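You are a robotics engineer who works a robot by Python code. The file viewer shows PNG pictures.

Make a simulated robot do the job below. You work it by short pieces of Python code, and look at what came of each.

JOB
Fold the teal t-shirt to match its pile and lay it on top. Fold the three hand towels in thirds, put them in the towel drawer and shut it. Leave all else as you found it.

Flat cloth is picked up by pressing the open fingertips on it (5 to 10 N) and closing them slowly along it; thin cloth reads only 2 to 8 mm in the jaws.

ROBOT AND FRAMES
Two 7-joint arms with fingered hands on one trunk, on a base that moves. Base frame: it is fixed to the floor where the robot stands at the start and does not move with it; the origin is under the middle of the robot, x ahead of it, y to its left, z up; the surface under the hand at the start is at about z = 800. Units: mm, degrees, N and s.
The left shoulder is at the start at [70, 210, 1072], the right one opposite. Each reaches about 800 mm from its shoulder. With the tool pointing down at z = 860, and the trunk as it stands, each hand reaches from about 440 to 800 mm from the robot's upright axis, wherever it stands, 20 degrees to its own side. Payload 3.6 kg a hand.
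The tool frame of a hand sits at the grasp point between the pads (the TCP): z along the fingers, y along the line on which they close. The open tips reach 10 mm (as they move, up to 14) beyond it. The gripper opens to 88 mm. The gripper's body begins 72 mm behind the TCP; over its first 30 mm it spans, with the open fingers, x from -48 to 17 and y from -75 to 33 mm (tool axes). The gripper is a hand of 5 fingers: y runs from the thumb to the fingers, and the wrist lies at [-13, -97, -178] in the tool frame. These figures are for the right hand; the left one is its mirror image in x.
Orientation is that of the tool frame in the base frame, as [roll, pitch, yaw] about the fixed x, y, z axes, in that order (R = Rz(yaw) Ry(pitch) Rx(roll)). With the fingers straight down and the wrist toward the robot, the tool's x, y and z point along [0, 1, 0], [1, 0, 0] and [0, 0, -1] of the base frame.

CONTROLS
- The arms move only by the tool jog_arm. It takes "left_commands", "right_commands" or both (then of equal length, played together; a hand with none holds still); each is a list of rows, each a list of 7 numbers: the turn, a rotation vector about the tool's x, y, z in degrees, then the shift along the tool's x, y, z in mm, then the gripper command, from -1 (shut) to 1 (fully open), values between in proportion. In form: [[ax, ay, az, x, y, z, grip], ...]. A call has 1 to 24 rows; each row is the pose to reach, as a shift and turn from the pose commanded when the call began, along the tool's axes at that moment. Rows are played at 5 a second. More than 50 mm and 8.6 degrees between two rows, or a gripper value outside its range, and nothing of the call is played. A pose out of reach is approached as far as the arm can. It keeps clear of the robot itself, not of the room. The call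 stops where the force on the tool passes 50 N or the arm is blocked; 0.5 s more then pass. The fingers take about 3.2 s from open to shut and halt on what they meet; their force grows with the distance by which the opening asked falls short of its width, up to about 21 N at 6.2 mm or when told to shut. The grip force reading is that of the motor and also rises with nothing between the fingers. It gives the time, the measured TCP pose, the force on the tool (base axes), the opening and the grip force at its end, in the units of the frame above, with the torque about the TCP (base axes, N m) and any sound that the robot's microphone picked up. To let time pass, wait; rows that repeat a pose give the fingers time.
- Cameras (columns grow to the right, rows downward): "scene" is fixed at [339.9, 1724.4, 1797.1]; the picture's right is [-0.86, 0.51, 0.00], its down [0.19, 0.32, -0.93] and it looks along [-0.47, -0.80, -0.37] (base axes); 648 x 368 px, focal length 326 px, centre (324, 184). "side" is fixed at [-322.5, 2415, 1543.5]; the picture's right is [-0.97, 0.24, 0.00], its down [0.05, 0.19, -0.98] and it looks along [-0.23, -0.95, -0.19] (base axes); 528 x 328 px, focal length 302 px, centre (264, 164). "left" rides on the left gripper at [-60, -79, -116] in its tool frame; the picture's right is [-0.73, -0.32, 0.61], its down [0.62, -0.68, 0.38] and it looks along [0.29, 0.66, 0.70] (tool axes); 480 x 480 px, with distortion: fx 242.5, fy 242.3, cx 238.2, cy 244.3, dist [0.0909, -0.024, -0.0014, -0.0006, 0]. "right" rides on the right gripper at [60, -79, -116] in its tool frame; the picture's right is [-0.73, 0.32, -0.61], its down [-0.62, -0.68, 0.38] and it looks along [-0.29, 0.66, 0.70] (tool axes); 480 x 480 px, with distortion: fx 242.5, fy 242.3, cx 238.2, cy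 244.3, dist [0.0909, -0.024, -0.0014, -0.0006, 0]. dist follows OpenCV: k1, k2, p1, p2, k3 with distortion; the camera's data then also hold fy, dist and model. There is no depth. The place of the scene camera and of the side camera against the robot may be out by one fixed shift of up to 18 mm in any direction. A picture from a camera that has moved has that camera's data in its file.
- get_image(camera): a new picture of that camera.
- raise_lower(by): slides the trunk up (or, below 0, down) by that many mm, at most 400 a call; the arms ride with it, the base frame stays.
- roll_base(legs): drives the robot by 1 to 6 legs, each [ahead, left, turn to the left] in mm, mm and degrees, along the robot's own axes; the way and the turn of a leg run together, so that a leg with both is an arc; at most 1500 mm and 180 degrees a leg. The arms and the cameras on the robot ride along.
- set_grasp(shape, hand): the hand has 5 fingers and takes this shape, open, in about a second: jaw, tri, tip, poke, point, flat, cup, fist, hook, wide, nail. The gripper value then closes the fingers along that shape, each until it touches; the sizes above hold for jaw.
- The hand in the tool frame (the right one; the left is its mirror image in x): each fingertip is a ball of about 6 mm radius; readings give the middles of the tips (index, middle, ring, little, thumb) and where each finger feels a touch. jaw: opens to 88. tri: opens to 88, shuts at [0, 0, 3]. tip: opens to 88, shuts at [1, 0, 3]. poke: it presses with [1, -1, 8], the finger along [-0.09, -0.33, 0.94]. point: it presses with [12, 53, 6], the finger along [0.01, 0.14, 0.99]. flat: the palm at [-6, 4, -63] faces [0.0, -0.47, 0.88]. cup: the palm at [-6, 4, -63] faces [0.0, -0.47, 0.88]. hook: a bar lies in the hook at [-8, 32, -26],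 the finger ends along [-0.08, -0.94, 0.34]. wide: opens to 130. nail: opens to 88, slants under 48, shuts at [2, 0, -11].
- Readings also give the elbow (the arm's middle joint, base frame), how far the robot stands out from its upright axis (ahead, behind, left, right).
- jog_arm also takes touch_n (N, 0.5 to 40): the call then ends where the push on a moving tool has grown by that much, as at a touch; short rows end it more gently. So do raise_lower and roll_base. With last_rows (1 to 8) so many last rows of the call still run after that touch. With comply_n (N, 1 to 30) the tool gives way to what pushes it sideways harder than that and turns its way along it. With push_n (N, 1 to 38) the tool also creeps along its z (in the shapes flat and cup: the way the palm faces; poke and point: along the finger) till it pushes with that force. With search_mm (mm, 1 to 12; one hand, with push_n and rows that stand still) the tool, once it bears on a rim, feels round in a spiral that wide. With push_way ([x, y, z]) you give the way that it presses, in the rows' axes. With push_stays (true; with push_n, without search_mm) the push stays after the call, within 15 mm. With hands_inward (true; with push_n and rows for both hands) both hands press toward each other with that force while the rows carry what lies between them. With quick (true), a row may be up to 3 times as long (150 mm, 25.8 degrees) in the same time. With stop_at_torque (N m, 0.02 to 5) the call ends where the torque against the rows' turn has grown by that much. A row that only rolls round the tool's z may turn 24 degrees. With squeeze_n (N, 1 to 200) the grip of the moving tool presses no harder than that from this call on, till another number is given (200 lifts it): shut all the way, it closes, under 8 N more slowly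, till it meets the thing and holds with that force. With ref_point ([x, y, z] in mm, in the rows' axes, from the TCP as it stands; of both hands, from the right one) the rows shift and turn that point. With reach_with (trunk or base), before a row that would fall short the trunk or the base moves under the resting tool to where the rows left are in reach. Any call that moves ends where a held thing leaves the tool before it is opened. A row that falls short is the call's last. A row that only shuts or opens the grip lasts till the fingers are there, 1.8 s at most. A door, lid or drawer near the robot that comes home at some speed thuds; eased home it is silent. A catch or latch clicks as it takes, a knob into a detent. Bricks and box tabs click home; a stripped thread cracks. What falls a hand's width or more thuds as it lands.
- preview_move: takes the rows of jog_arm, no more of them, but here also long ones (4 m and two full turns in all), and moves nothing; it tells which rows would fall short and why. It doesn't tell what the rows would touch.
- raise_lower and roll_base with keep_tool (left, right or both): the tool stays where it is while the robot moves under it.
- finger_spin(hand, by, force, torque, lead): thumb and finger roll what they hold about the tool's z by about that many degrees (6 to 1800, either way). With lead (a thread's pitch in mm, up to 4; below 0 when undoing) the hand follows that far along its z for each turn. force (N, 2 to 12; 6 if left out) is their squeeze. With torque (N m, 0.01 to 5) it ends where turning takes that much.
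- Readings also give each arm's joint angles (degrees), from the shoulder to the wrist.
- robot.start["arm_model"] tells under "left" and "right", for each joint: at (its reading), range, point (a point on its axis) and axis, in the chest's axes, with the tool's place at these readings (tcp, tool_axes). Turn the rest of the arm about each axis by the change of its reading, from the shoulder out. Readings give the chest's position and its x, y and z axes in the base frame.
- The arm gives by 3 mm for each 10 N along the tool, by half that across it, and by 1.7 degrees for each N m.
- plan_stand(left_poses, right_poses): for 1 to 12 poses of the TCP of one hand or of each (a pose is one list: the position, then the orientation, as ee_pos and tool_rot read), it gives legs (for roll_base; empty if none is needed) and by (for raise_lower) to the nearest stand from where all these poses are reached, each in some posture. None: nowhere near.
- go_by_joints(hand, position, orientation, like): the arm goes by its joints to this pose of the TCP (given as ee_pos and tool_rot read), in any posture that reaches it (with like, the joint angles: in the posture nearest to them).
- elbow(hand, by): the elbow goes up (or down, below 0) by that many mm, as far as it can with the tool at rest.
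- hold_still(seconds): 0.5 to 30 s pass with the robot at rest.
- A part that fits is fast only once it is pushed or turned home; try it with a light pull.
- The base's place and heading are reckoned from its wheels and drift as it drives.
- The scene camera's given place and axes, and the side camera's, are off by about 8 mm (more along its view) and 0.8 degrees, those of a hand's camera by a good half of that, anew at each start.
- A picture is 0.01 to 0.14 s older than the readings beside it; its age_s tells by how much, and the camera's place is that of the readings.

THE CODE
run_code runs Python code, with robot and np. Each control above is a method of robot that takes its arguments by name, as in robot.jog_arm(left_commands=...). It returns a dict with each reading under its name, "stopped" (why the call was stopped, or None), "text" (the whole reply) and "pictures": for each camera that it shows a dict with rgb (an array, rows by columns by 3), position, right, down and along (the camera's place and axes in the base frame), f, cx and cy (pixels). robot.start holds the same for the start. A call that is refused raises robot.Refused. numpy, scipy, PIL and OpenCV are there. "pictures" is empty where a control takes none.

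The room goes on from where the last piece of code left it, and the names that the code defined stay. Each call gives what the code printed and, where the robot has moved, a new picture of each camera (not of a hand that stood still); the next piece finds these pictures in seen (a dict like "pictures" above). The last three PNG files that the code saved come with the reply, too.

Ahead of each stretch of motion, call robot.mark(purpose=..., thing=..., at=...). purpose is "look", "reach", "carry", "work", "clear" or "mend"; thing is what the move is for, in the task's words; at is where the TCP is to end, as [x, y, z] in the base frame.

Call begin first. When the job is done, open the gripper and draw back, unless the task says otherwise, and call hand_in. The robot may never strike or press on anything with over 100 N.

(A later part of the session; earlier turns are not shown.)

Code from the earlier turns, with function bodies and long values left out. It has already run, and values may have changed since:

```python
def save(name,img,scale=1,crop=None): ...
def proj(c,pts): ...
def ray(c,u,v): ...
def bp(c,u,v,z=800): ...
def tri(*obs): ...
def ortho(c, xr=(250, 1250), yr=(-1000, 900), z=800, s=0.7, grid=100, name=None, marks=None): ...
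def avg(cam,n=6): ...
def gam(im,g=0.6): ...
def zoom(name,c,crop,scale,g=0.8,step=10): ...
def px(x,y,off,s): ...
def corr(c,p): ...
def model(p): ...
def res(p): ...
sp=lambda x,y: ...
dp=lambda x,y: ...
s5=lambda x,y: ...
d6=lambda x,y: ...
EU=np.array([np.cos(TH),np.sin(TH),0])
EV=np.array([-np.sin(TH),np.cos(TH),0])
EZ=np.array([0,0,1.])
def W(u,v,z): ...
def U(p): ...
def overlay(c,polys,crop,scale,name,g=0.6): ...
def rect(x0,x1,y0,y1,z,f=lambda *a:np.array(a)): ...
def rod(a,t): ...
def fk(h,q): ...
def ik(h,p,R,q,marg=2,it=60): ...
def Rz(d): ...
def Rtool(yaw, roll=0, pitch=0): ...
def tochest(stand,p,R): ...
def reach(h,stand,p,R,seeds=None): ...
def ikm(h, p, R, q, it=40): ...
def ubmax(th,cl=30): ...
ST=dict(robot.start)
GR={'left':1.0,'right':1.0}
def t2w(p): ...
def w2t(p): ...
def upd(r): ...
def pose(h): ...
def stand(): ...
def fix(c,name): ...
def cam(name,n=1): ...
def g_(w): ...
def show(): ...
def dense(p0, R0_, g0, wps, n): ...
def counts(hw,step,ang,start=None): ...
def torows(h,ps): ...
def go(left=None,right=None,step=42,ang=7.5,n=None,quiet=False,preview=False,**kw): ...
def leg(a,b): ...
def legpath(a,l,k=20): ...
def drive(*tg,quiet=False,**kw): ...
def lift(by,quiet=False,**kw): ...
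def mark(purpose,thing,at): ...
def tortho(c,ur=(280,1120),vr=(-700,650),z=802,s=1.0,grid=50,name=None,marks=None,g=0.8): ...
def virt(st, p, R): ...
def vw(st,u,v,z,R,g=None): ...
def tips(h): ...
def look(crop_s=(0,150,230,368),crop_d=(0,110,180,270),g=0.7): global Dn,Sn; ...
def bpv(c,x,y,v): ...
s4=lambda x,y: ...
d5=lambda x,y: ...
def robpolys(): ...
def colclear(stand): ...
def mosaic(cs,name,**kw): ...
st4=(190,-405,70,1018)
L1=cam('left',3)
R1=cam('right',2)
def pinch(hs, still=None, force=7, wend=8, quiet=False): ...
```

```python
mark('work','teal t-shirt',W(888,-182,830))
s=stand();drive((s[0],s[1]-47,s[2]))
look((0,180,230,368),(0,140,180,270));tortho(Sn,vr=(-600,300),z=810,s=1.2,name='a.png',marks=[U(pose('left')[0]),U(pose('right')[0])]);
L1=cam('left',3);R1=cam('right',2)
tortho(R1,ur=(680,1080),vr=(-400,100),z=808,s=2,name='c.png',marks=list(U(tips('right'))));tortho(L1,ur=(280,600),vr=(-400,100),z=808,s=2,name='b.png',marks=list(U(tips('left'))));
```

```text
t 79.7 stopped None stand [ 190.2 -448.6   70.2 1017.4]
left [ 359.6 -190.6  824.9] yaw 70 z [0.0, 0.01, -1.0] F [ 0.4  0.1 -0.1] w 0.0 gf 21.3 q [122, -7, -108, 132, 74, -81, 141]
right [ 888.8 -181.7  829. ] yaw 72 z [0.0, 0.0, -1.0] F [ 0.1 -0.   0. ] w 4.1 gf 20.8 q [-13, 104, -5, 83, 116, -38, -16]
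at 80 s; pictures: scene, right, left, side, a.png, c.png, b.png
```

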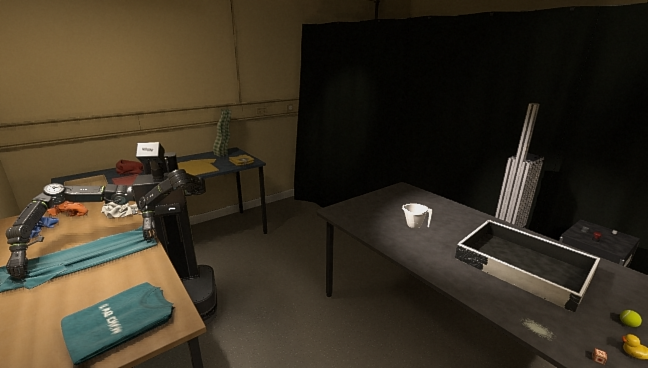

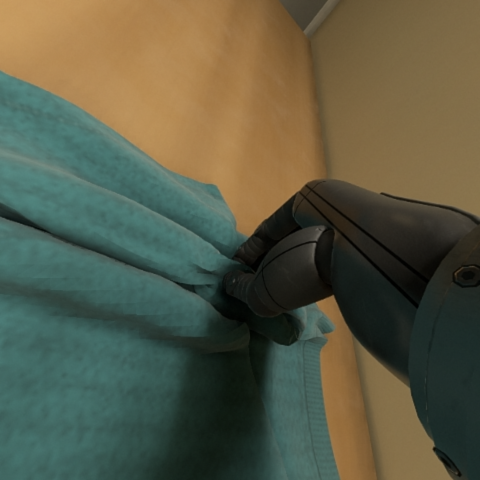

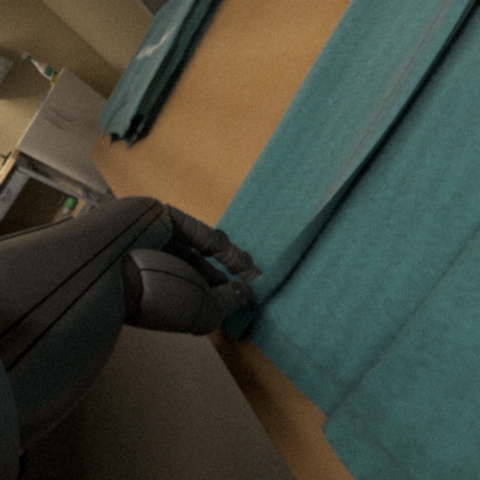

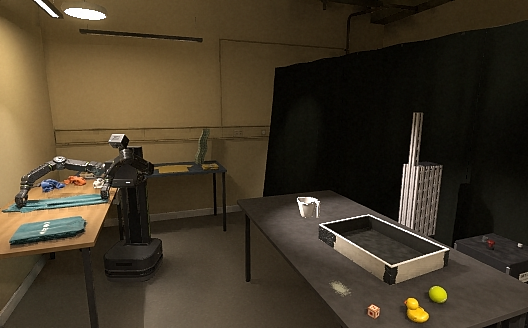

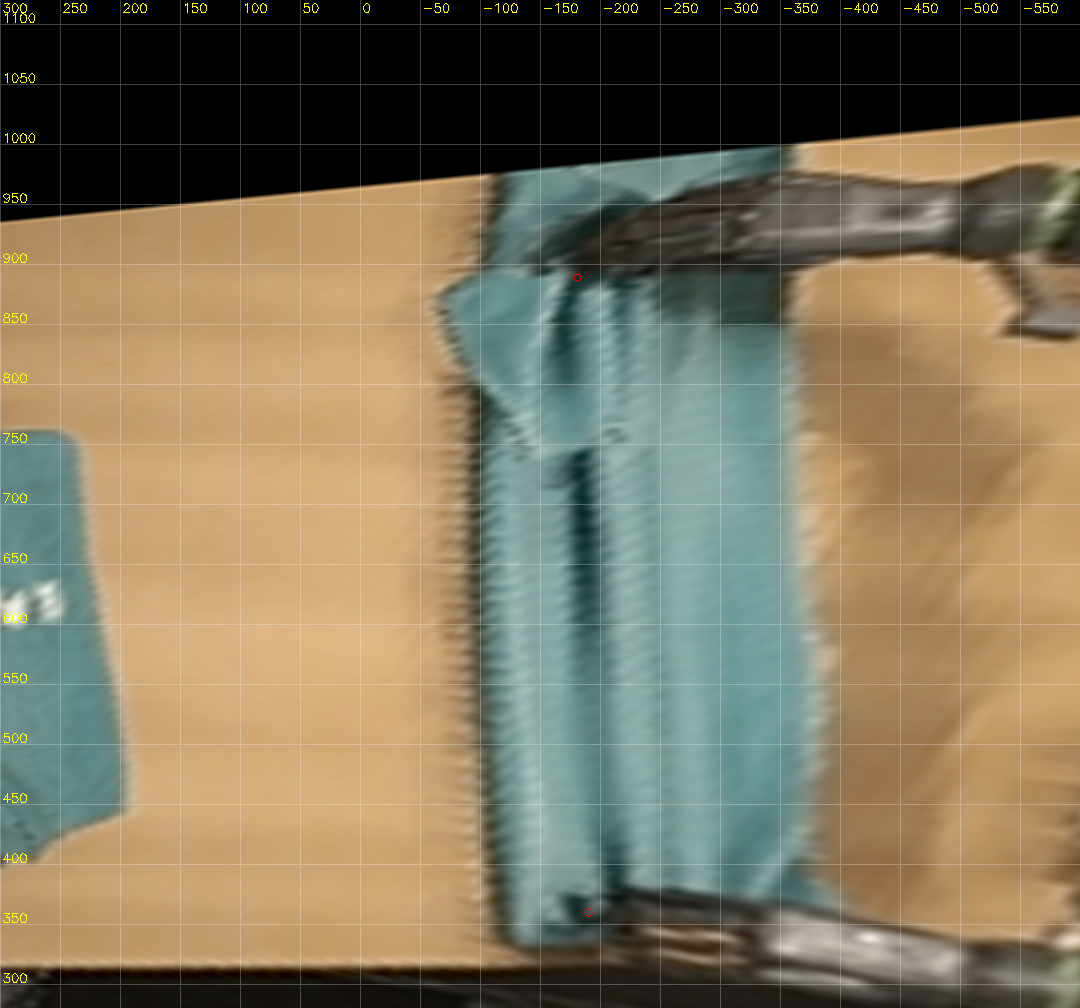

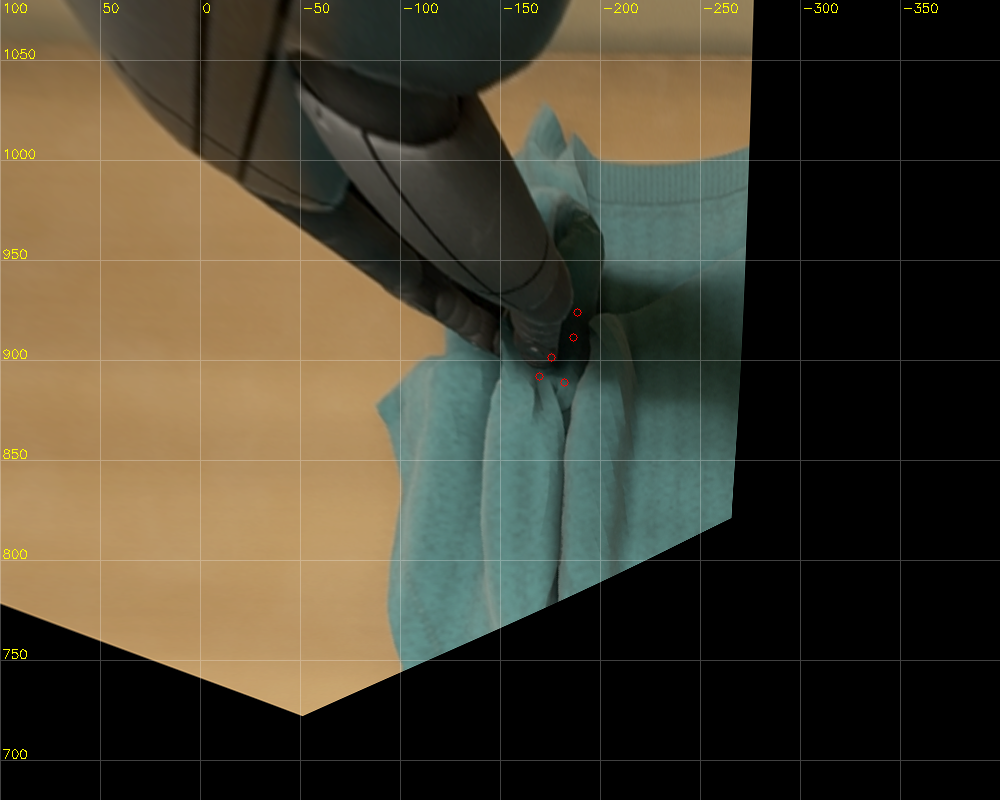

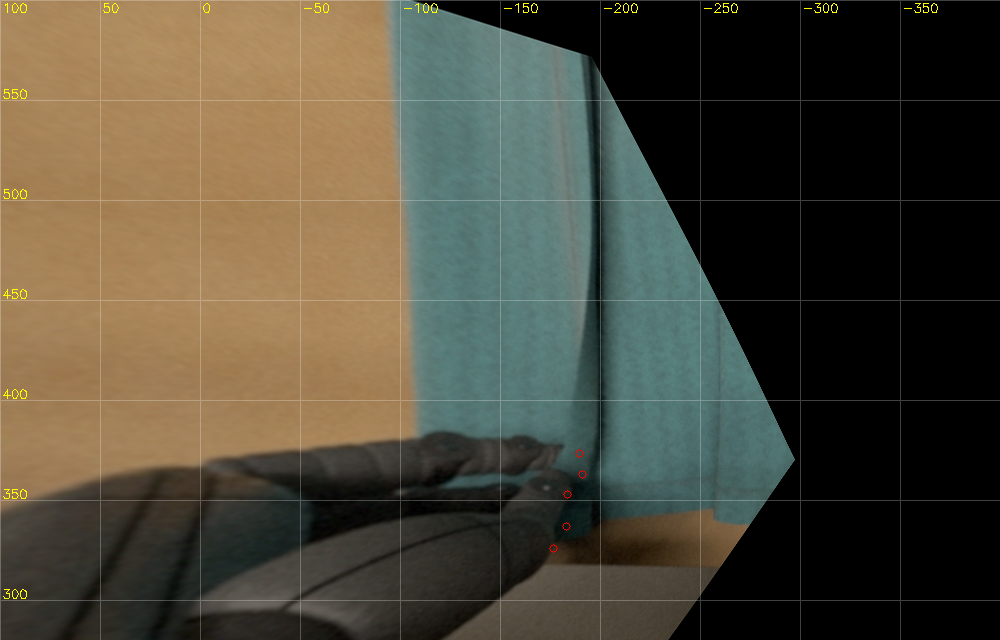

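```python
mark('mend','teal t-shirt',W(889,-152,827))
go(right=[(W(889,-152,826),None,None)],n=[4])
look((0,180,230,368),(0,140,180,270));tortho(Sn,vr=(-600,300),z=810,s=1.2,name='a.png',marks=[U(pose('left')[0]),U(pose('right')[0])]);
R1=cam('right',2)
tortho(R1,ur=(680,1080),vr=(-400,100),z=808,s=2,name='c.png',marks=list(U(tips('right'))));
```

```text
t 81.6 stopped None stand [ 190.2 -448.6   70.2 1017.4]
left [ 359.5 -189.5  824.5] yaw 70 z [-0.0, 0.0, -1.0] F [ 0.3 -0.7 -0.3] w 0.0 gf 20.9 q [122, -7, -108, 132, 74, -81, 141]
right [ 888.9 -151.1  826. ] yaw 72 z [0.0, -0.0, -1.0] F [-0.  -0.9  0.4] w 4.1 gf 20.6 q [-30, 108, 8, 79, 121, -35, -17]
at 82 s; pictures: scene, right, side, b.png, a.png, c.png
```

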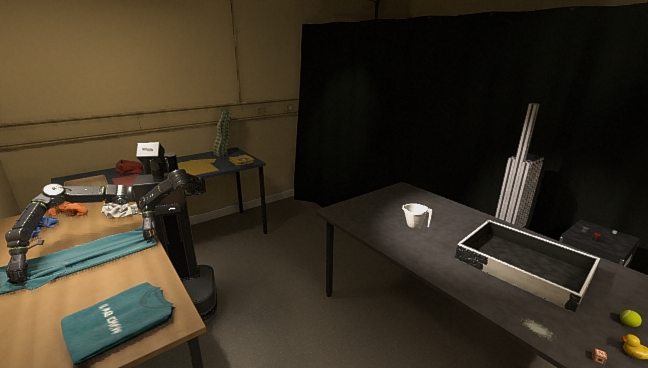

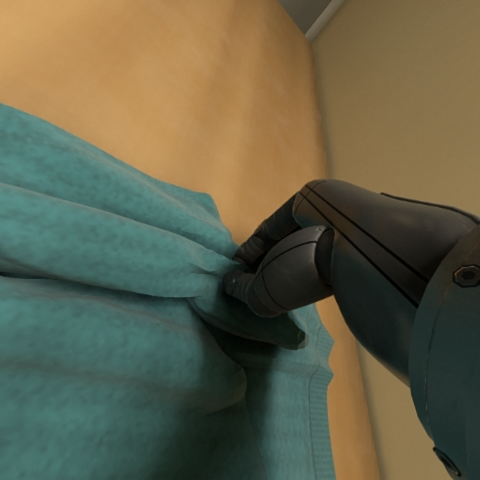

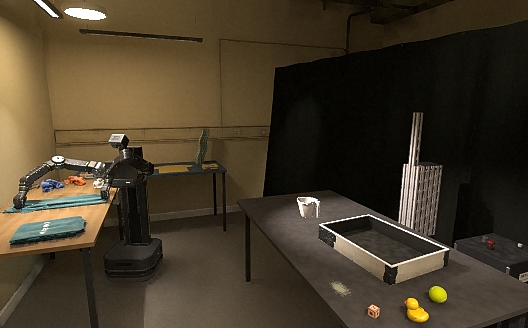

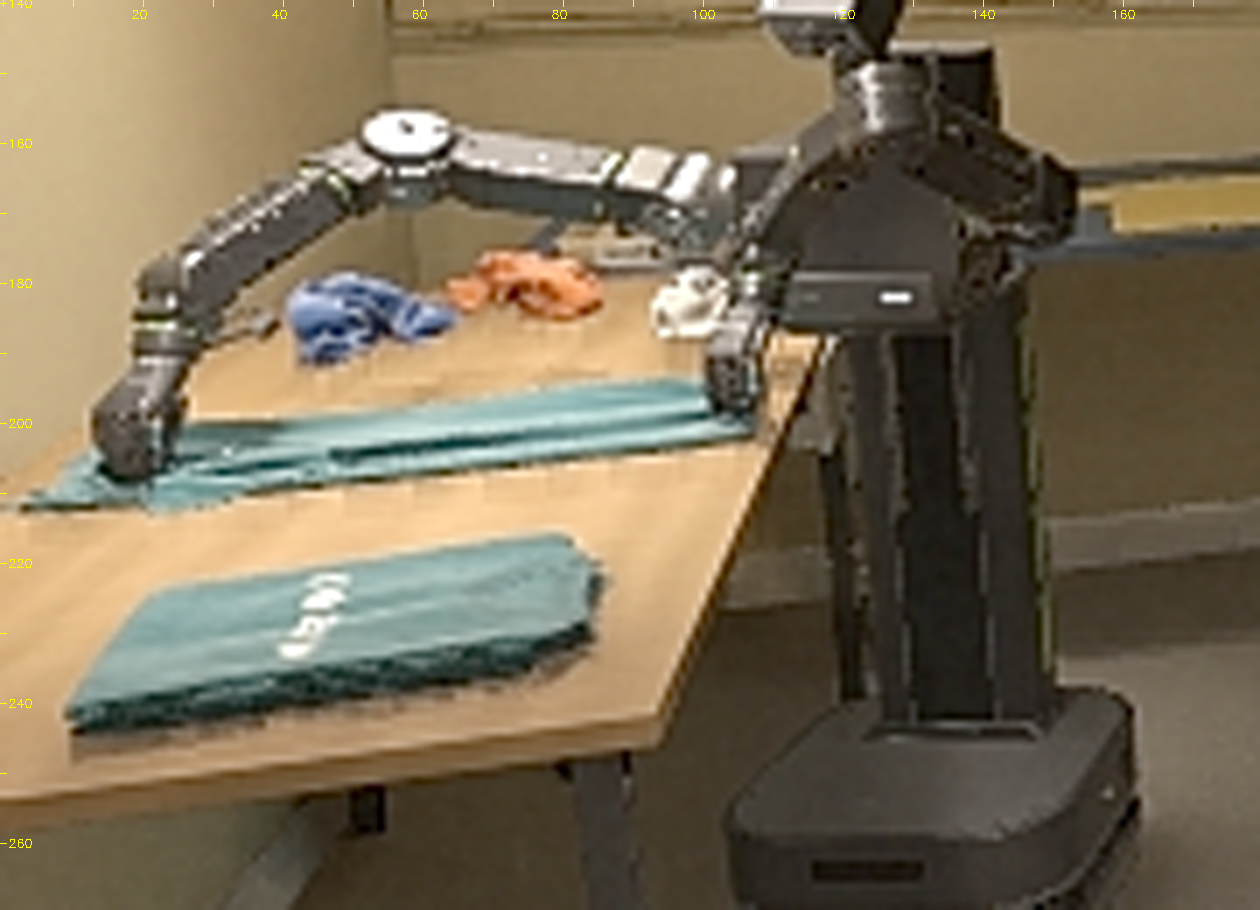

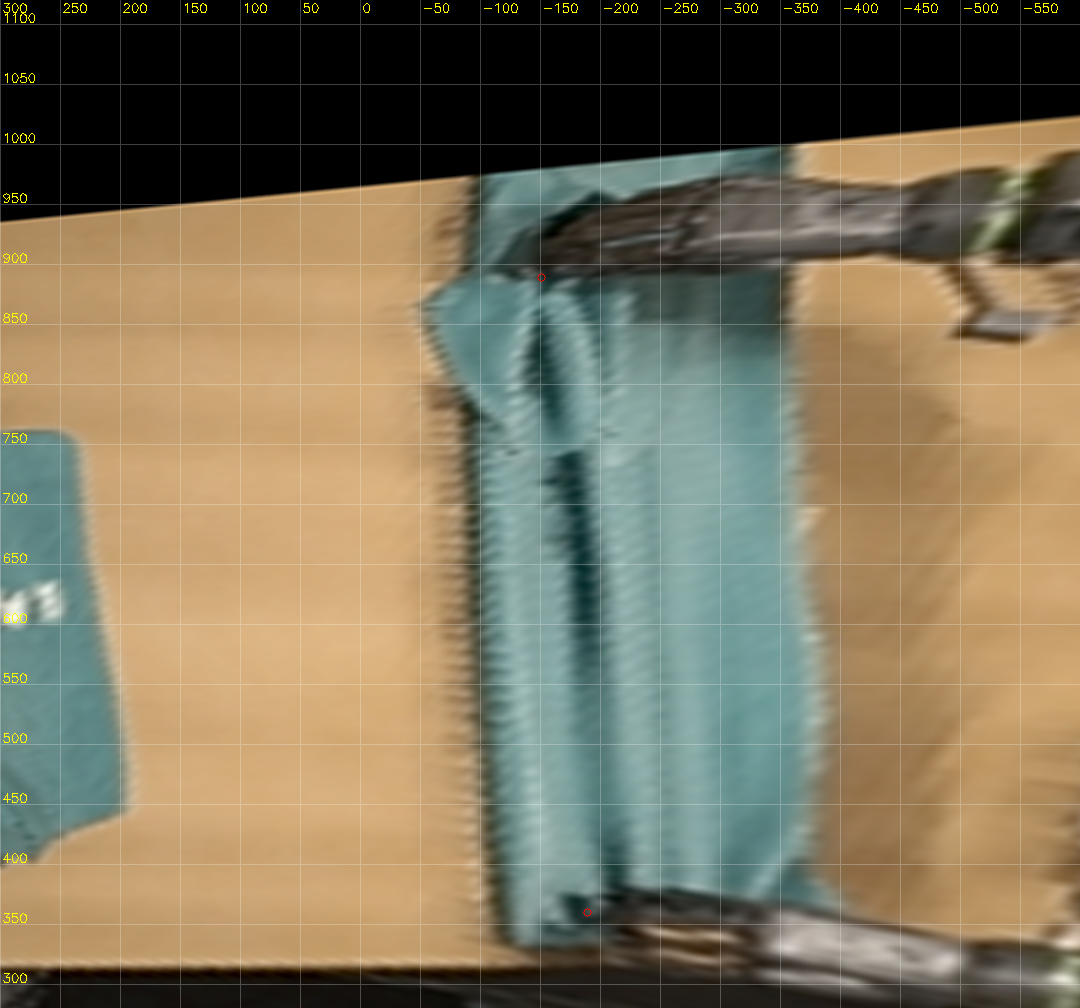

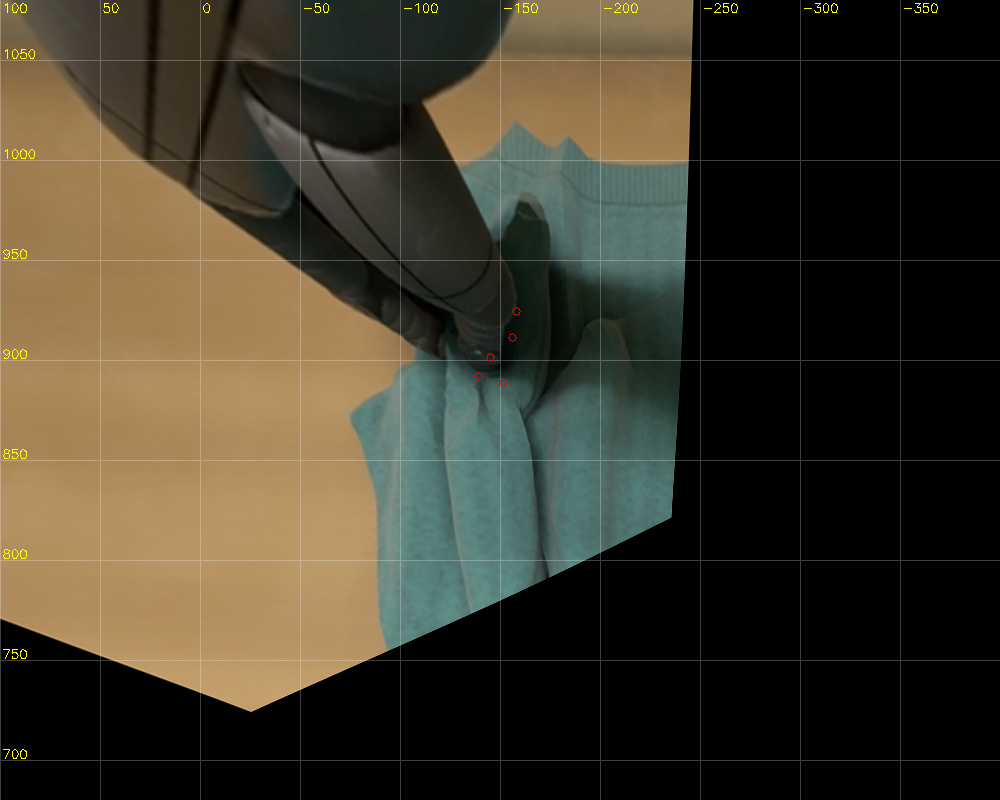

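```python
mark('clear','teal t-shirt',W(870,-120,910))
go(left=[(None,None,g_(36))],right=[(None,None,g_(40))],n=[1],quiet=True)
go(left=[(W(360,-186,860),None,g_(44)),(W(370,-140,930),None,g_(50))],right=[(W(888,-151,865),None,g_(44)),(W(868,-120,910),None,g_(44))],n=[2,2])
look((0,180,230,368),(0,140,180,270));tortho(Sn,vr=(-600,300),z=810,s=1.2,name='b.png');
R1=cam('right',2)
tortho(R1,ur=(680,1080),vr=(-400,100),z=812,s=2,name='c.png',marks=list(U(tips('right'))));
```

```text
t 84.2 stopped None stand [ 190.2 -448.6   70.2 1017.5]
left [ 370.2 -140.   930.5] yaw 70 z [-0.0, 0.0, -1.0] F [-0.1 -0.3  0.2] w 48.2 gf 0.0 q [142, 4, -107, 125, 93, -69, 118]
right [ 868.1 -119.8  910.2] yaw 72 z [0.0, -0.0, -1.0] F [-0.3  0.2  0.1] w 43.6 gf 0.1 q [-25, 116, 10, 79, 123, -43, -11]
at 84 s; pictures: scene, right, left, side, a.png, b.png, c.png
```

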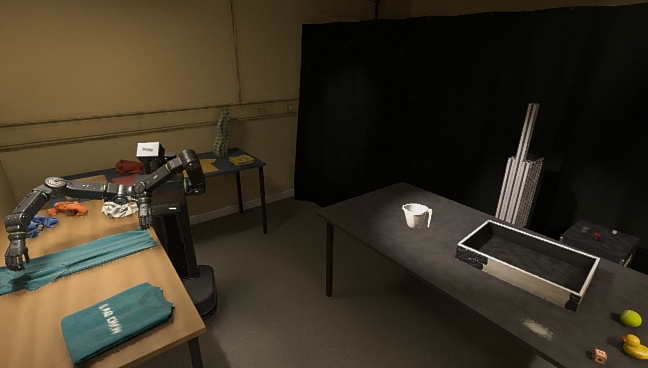

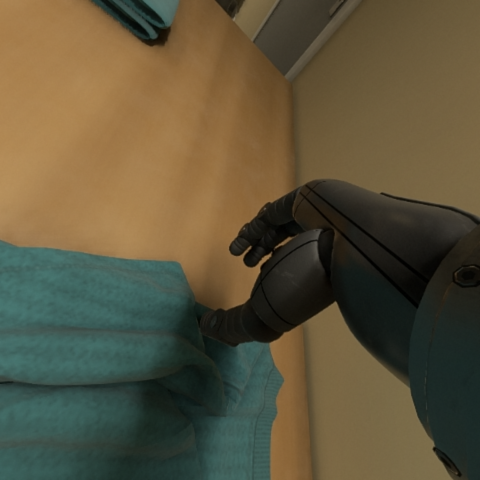

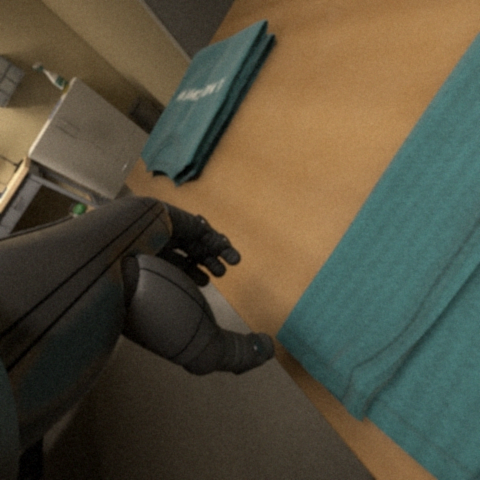

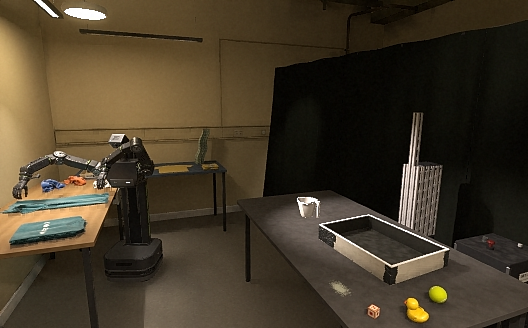

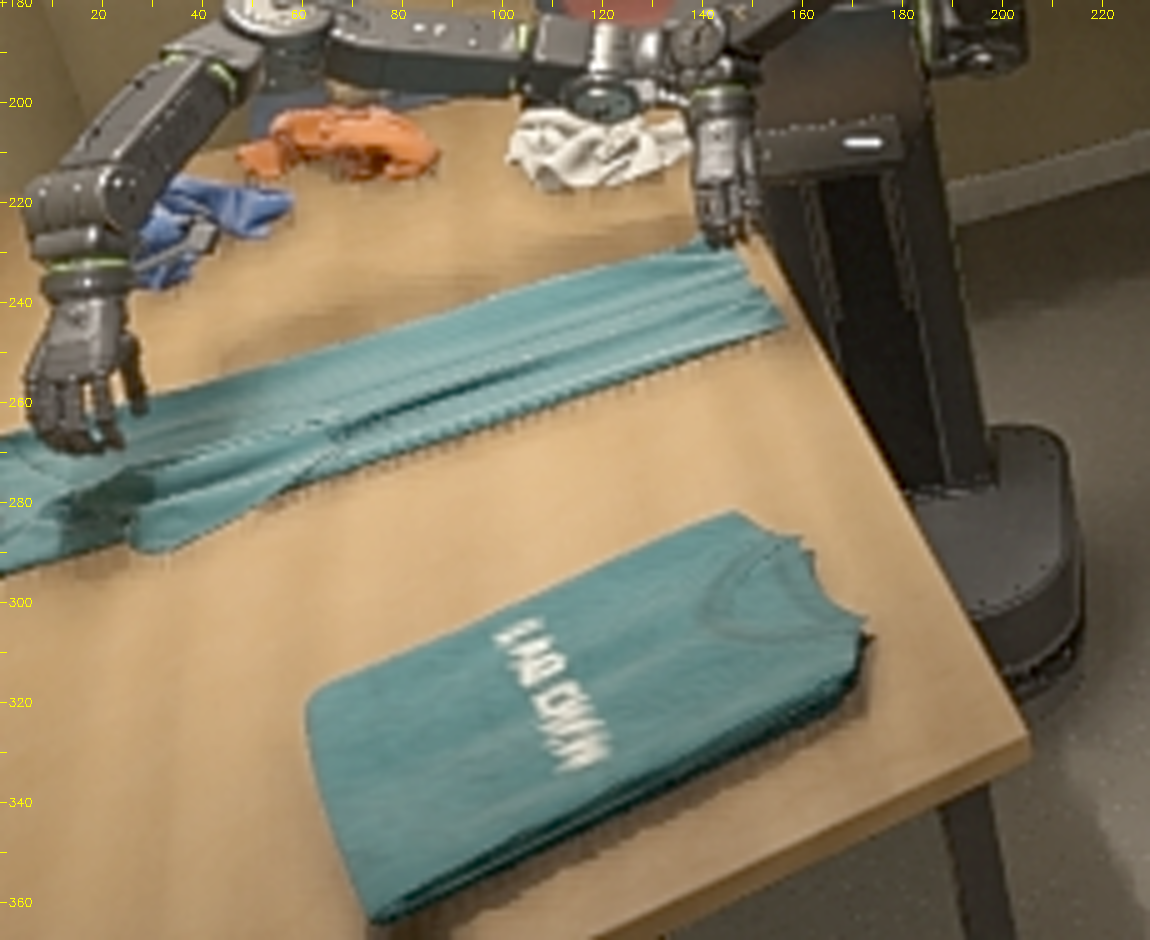

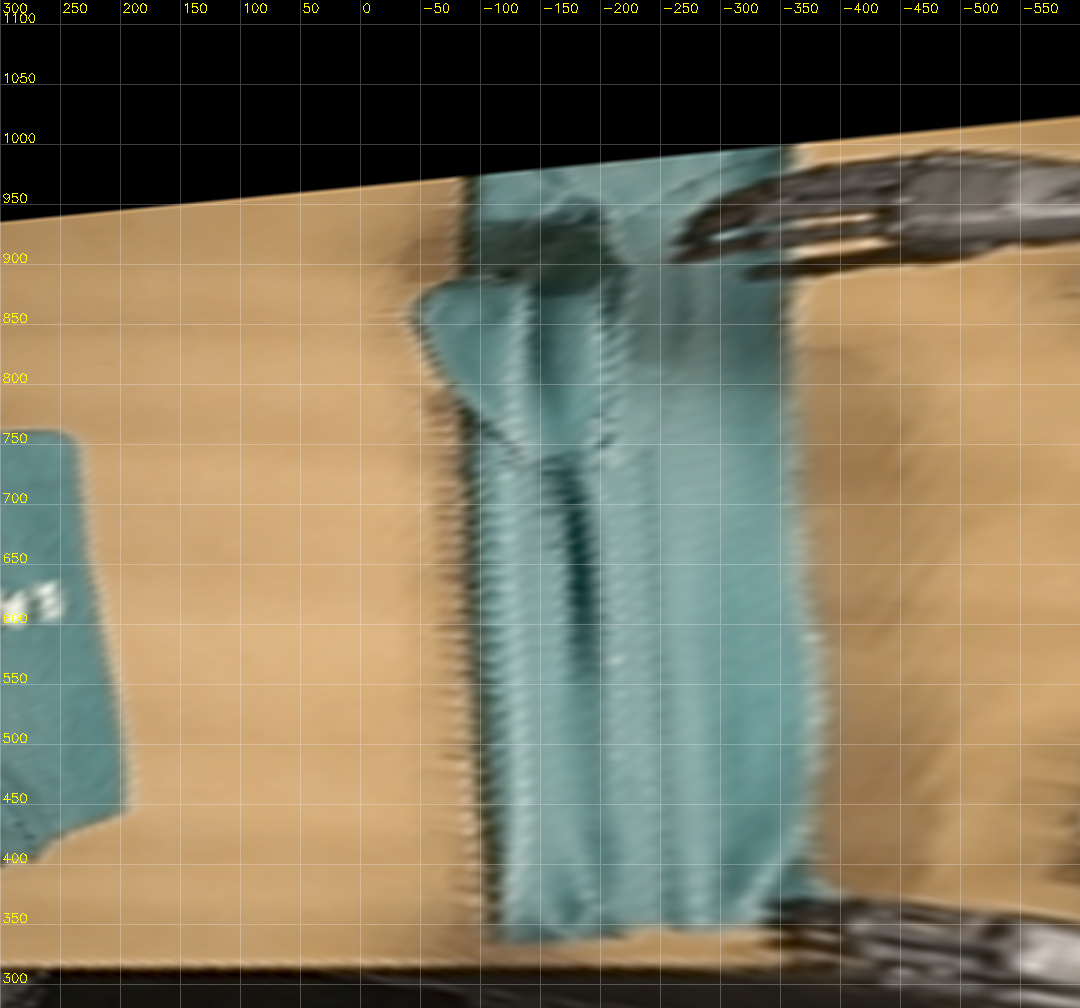

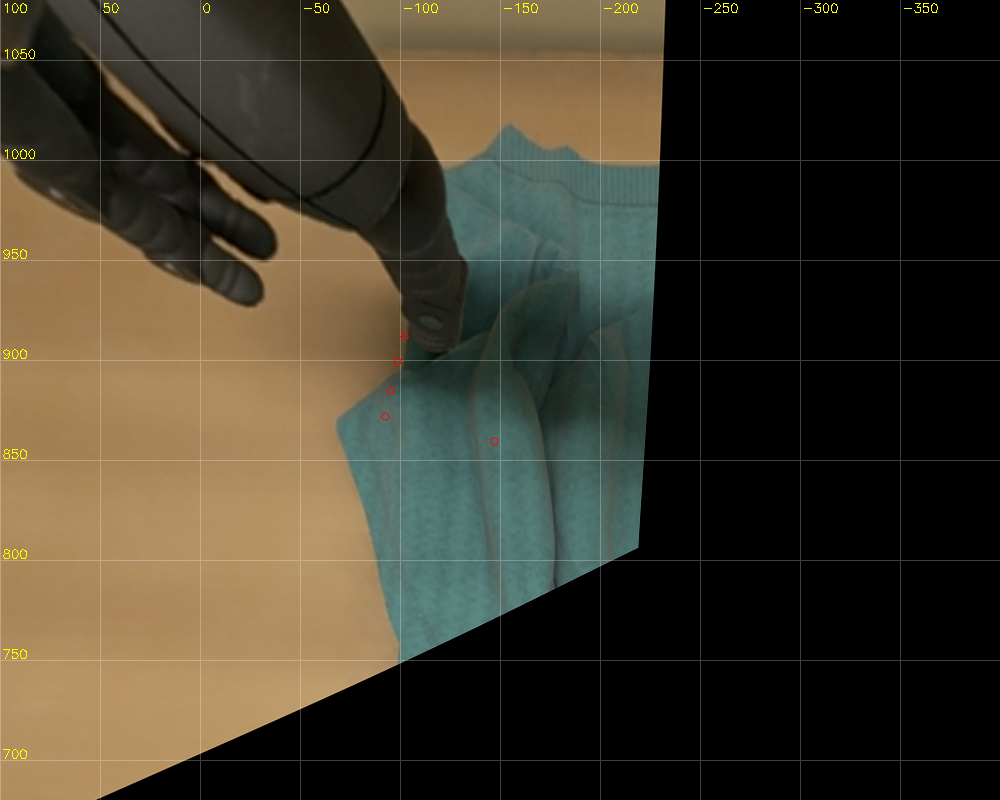

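```python
q,e=tri((Sn,*px(160,551,(0,180),5)),(R1,179,262));print(U(q),e)
mark('mend','teal t-shirt',W(858,-50,812))
Rp=Rtool(80,0,22);ft=np.array([-2,24,3.])
tip0=W(q@EU-8,q@EV-11,809)
go(right=[(tip0+W(0,0,25)-Rp@ft,Rp,g_(36)),(tip0+W(0,0,4)-Rp@ft,Rp,None)],n=[4,2],quiet=True)
r=go(right=[(None,None,None)],n=[4],push_n=4,push_way=[float(x) for x in Rp.T@(-EZ)])
print(U(tips('right')))
R1=cam('right',2);save('c.png',gam(R1['rgb'],0.7),4,(100,150,350,400))
```

```text
[869.9 -63.1 802.6] [3.2861036757869604, 3.2861036757868214]
t 87.3 stopped None stand [ 190.2 -448.6   70.2 1017.6]
left [ 369.6 -140.3  930.4] yaw 70 z [-0.0, 0.0, -1.0] F [ 0.3 -0.1 -0.5] w 48.3 gf 0.1 q [142, 4, -107, 125, 93, -69, 118]
right [855.6 -95.1 822.3] yaw 80 z [-0.07, -0.37, -0.93] F [ 0.3 -0.3  1.3] w 36.5 gf 0.1 q [-60, 130, 26, 55, 137, -58, -26]
[[ 854.5  -73.6  810.3]
 [ 867.9  -76.7  810.5]
 [ 882.5  -76.4  813.1]
 [ 895.8  -74.2  822.1]
 [ 851.3 -117.9  829.1]]
at 87 s; pictures: scene, right, side, c.png
```

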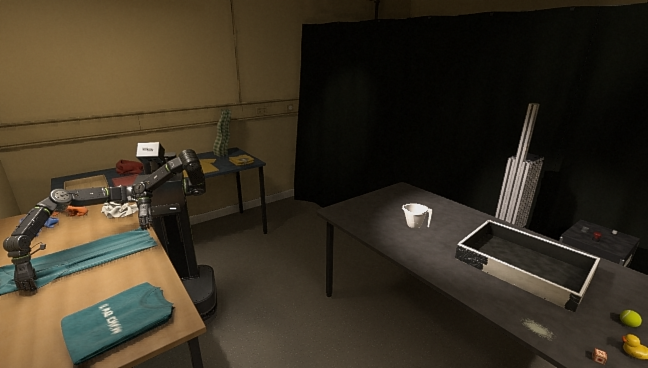

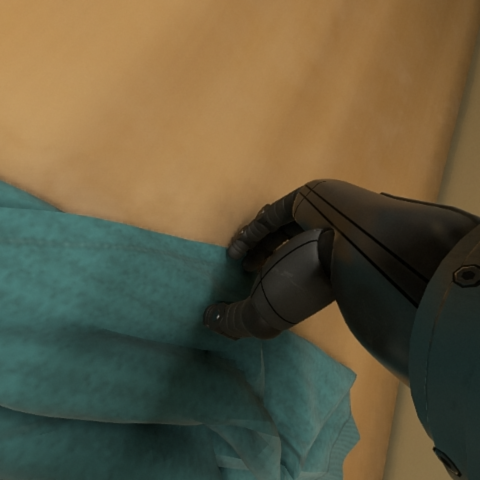

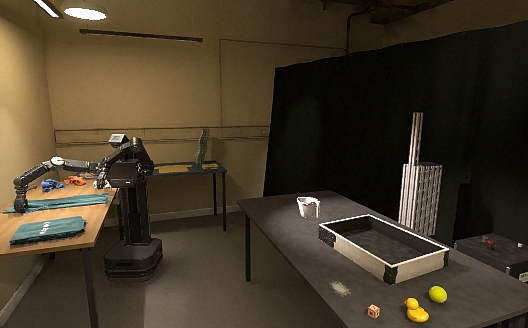

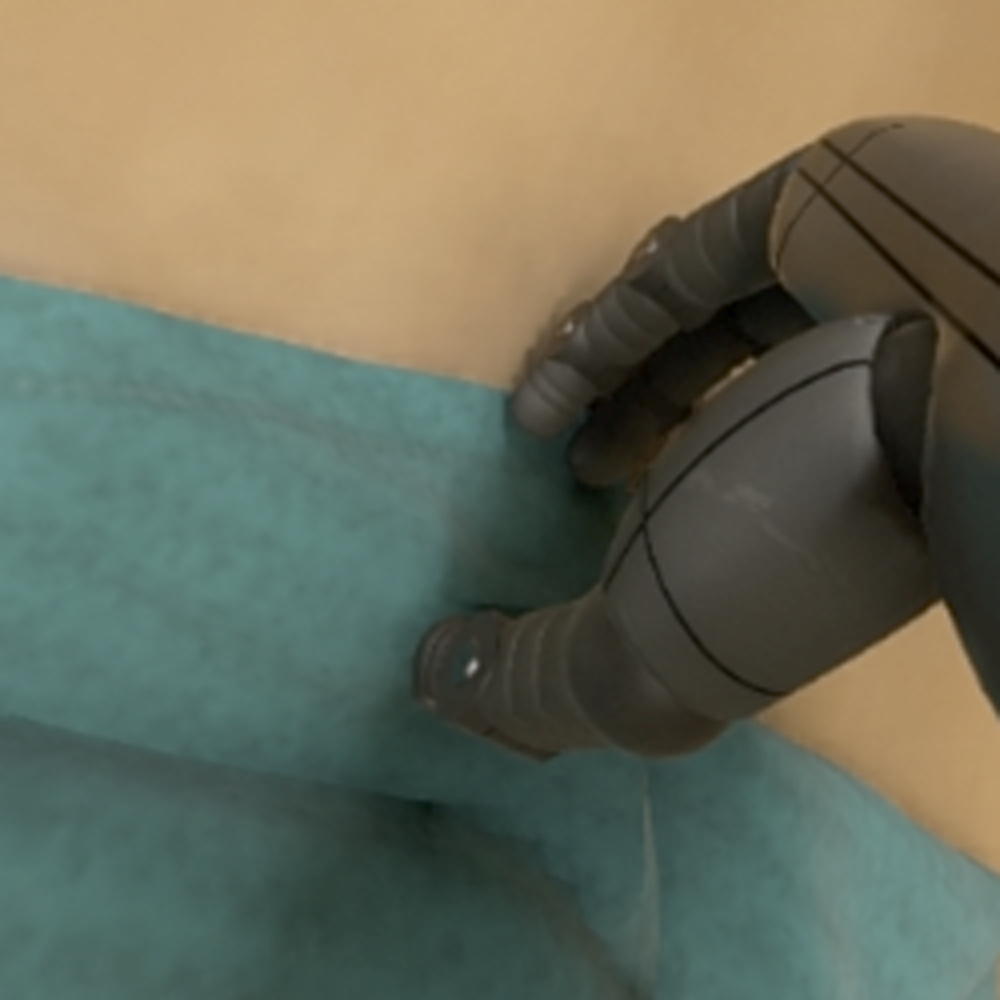

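```python
p,R=pose('right');t1=p+R@ft
Rv=Rtool(80);Rm=Rtool(80,0,16)
r=go(right=[(t1+W(0,0,-0.5)-R@ft,R,None),(t1+W(0,38,-0.5)-Rm@ft,Rm,None),(t1+W(0,50,-0.5)-Rv@ft,Rv,None)],n=[2,5,4],push_n=4,push_way=[float(x) for x in R.T@(-EZ)])
print(U(tips('right')))
R1=cam('right',2);save('c.png',gam(R1['rgb'],0.7),3,(50,150,380,480))
look((0,220,130,330),(0,140,180,270))
```

```text
t 90.1 stopped None stand [ 190.2 -448.6   70.2 1017.6]
left [ 369.6 -140.3  930.4] yaw 70 z [-0.0, 0.0, -1.0] F [ 0.3  0.3 -0.3] w 48.3 gf 0.1 q [142, 4, -107, 125, 93, -69, 118]
right [855.6 -48.  812.8] yaw 80 z [0.0, 0.0, -1.0] F [ 0.2 -0.7  0.5] w 34.9 gf 0.0 q [-59, 122, 31, 67, 136, -33, -27]
[[854.7 -23.  809.1]
 [868.5 -26.7 809.6]
 [882.9 -27.6 813.1]
 [895.6 -29.2 823.2]
 [851.2 -71.7 810.3]]
at 90 s; pictures: scene, right, side, c.png, a.png, b.png
```

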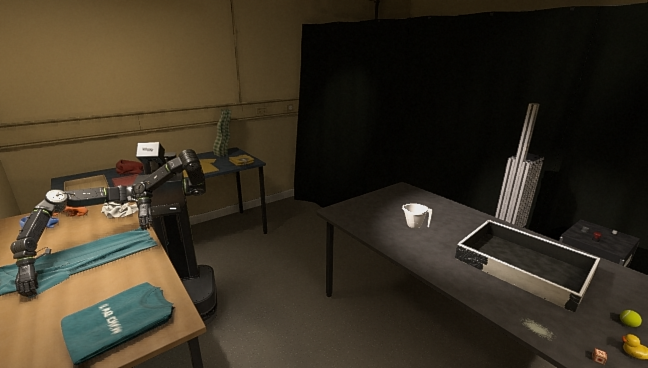

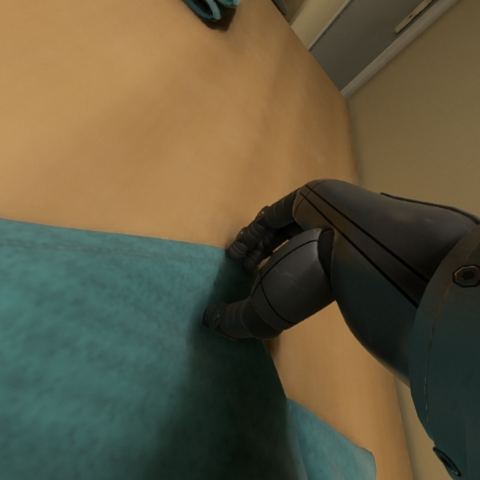

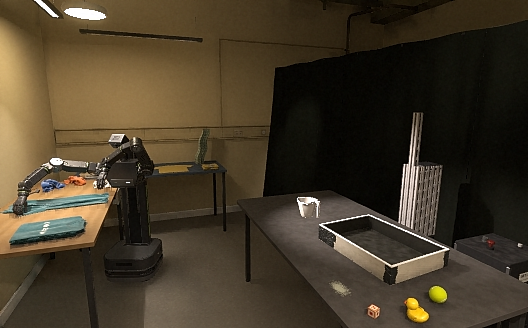

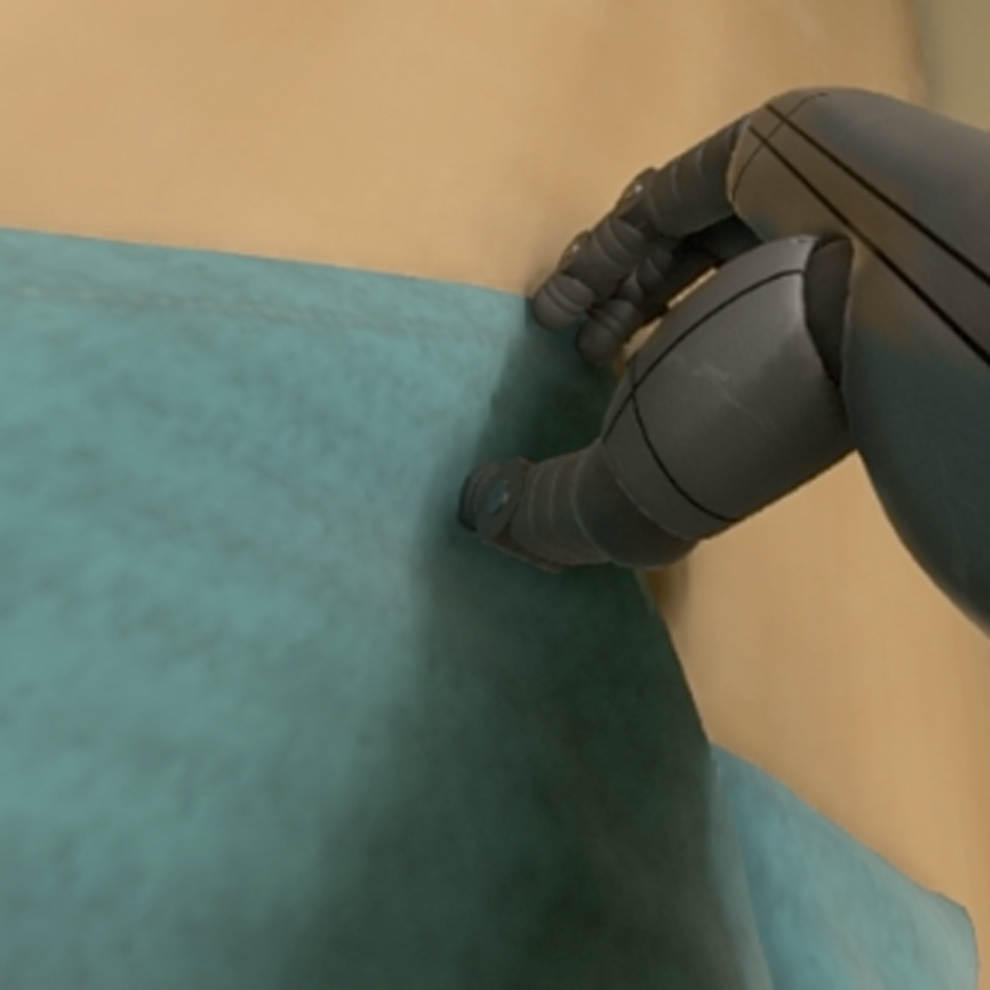

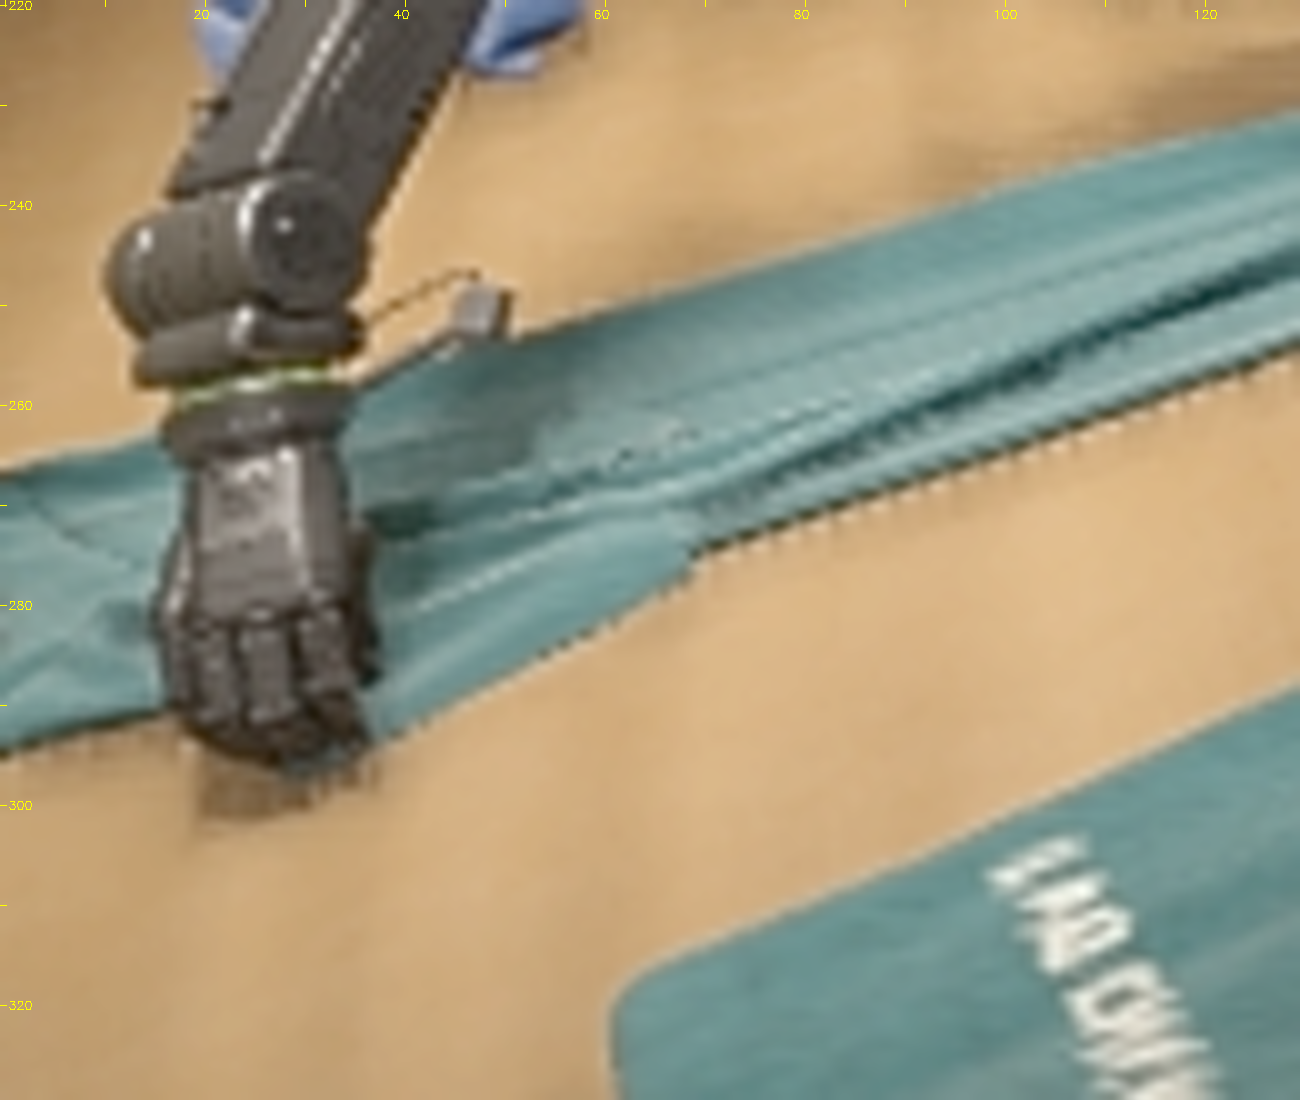

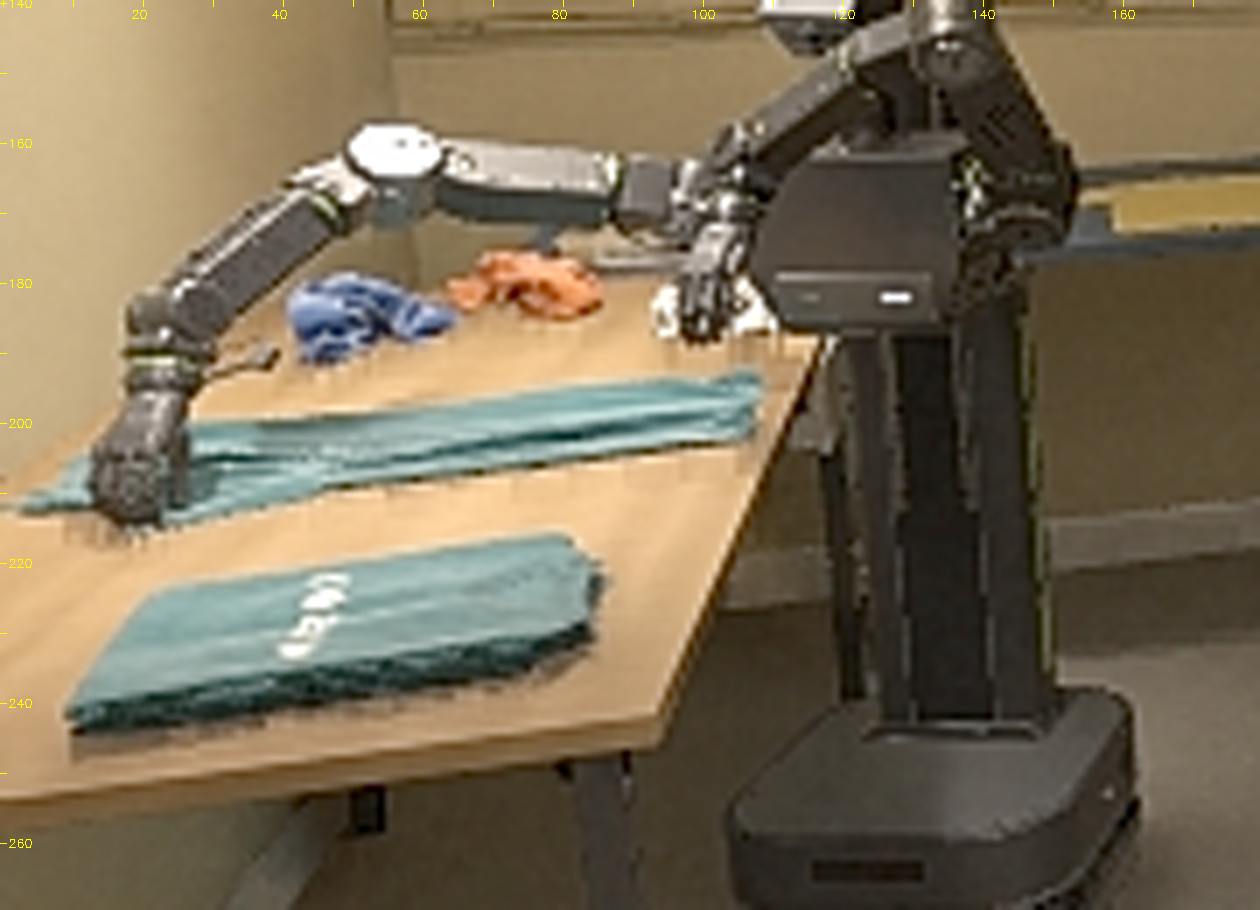

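```python
r=pinch(['right'],{'right':1})
if ST['right_gripper_width']>2:
    mark('work','teal t-shirt',W(858,-248,845))
    go(right=[(W(857,-35,860),None,None),(W(858,-60,935),None,None),(W(858,-110,965),None,None),(W(858,-180,940),None,None),(W(858,-228,890),None,None),(W(858,-250,848),None,None)],n=[2,2,2,2,2,2])
look((0,200,180,330),(0,140,180,270));tortho(Sn,vr=(-600,300),z=810,s=1.2,name='b.png',marks=[U(pose('right')[0])]);
R1=cam('right',2)
tortho(R1,ur=(680,1080),vr=(-400,100),z=812,s=2,name='c.png',marks=list(U(tips('right'))));
```

```text
pressed {'right': ([855.3, -47.7, 811.5], 9.2)}
t 93.8 stopped None stand [ 190.2 -448.6   70.2 1017.6]
left [ 369.7 -140.6  930.5] yaw 70 z [0.0, 0.0, -1.0] F [ 0.5 -0.2 -0.3] w 48.3 gf 0.0 q [141, 4, -107, 125, 93, -69, 118]
right [857.6 -34.5 810.8] yaw 80 z [0.0, 0.01, -1.0] F [ 1.9 -1.1  8.4] w 7.6 gf 20.9 q [-63, 124, 34, 62, 138, -34, -28]
t 97.6 stopped None stand [ 190.2 -448.6   70.2 1017.5]
left [ 370.1 -140.2  930.3] yaw 70 z [-0.0, 0.0, -1.0] F [ 0.4 -0.2 -0.7] w 48.3 gf 0.0 q [142, 4, -108, 125, 93, -68, 118]
right [ 858.  -249.9  845.6] yaw 80 z [0.0, 0.0, -1.0] F [ 0.2 -0.   0.4] w 0.0 gf 21.4 q [-22, 69, 45, 94, 83, -77, -20]
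at 98 s; pictures: scene, right, side, a.png, b.png, c.png
```

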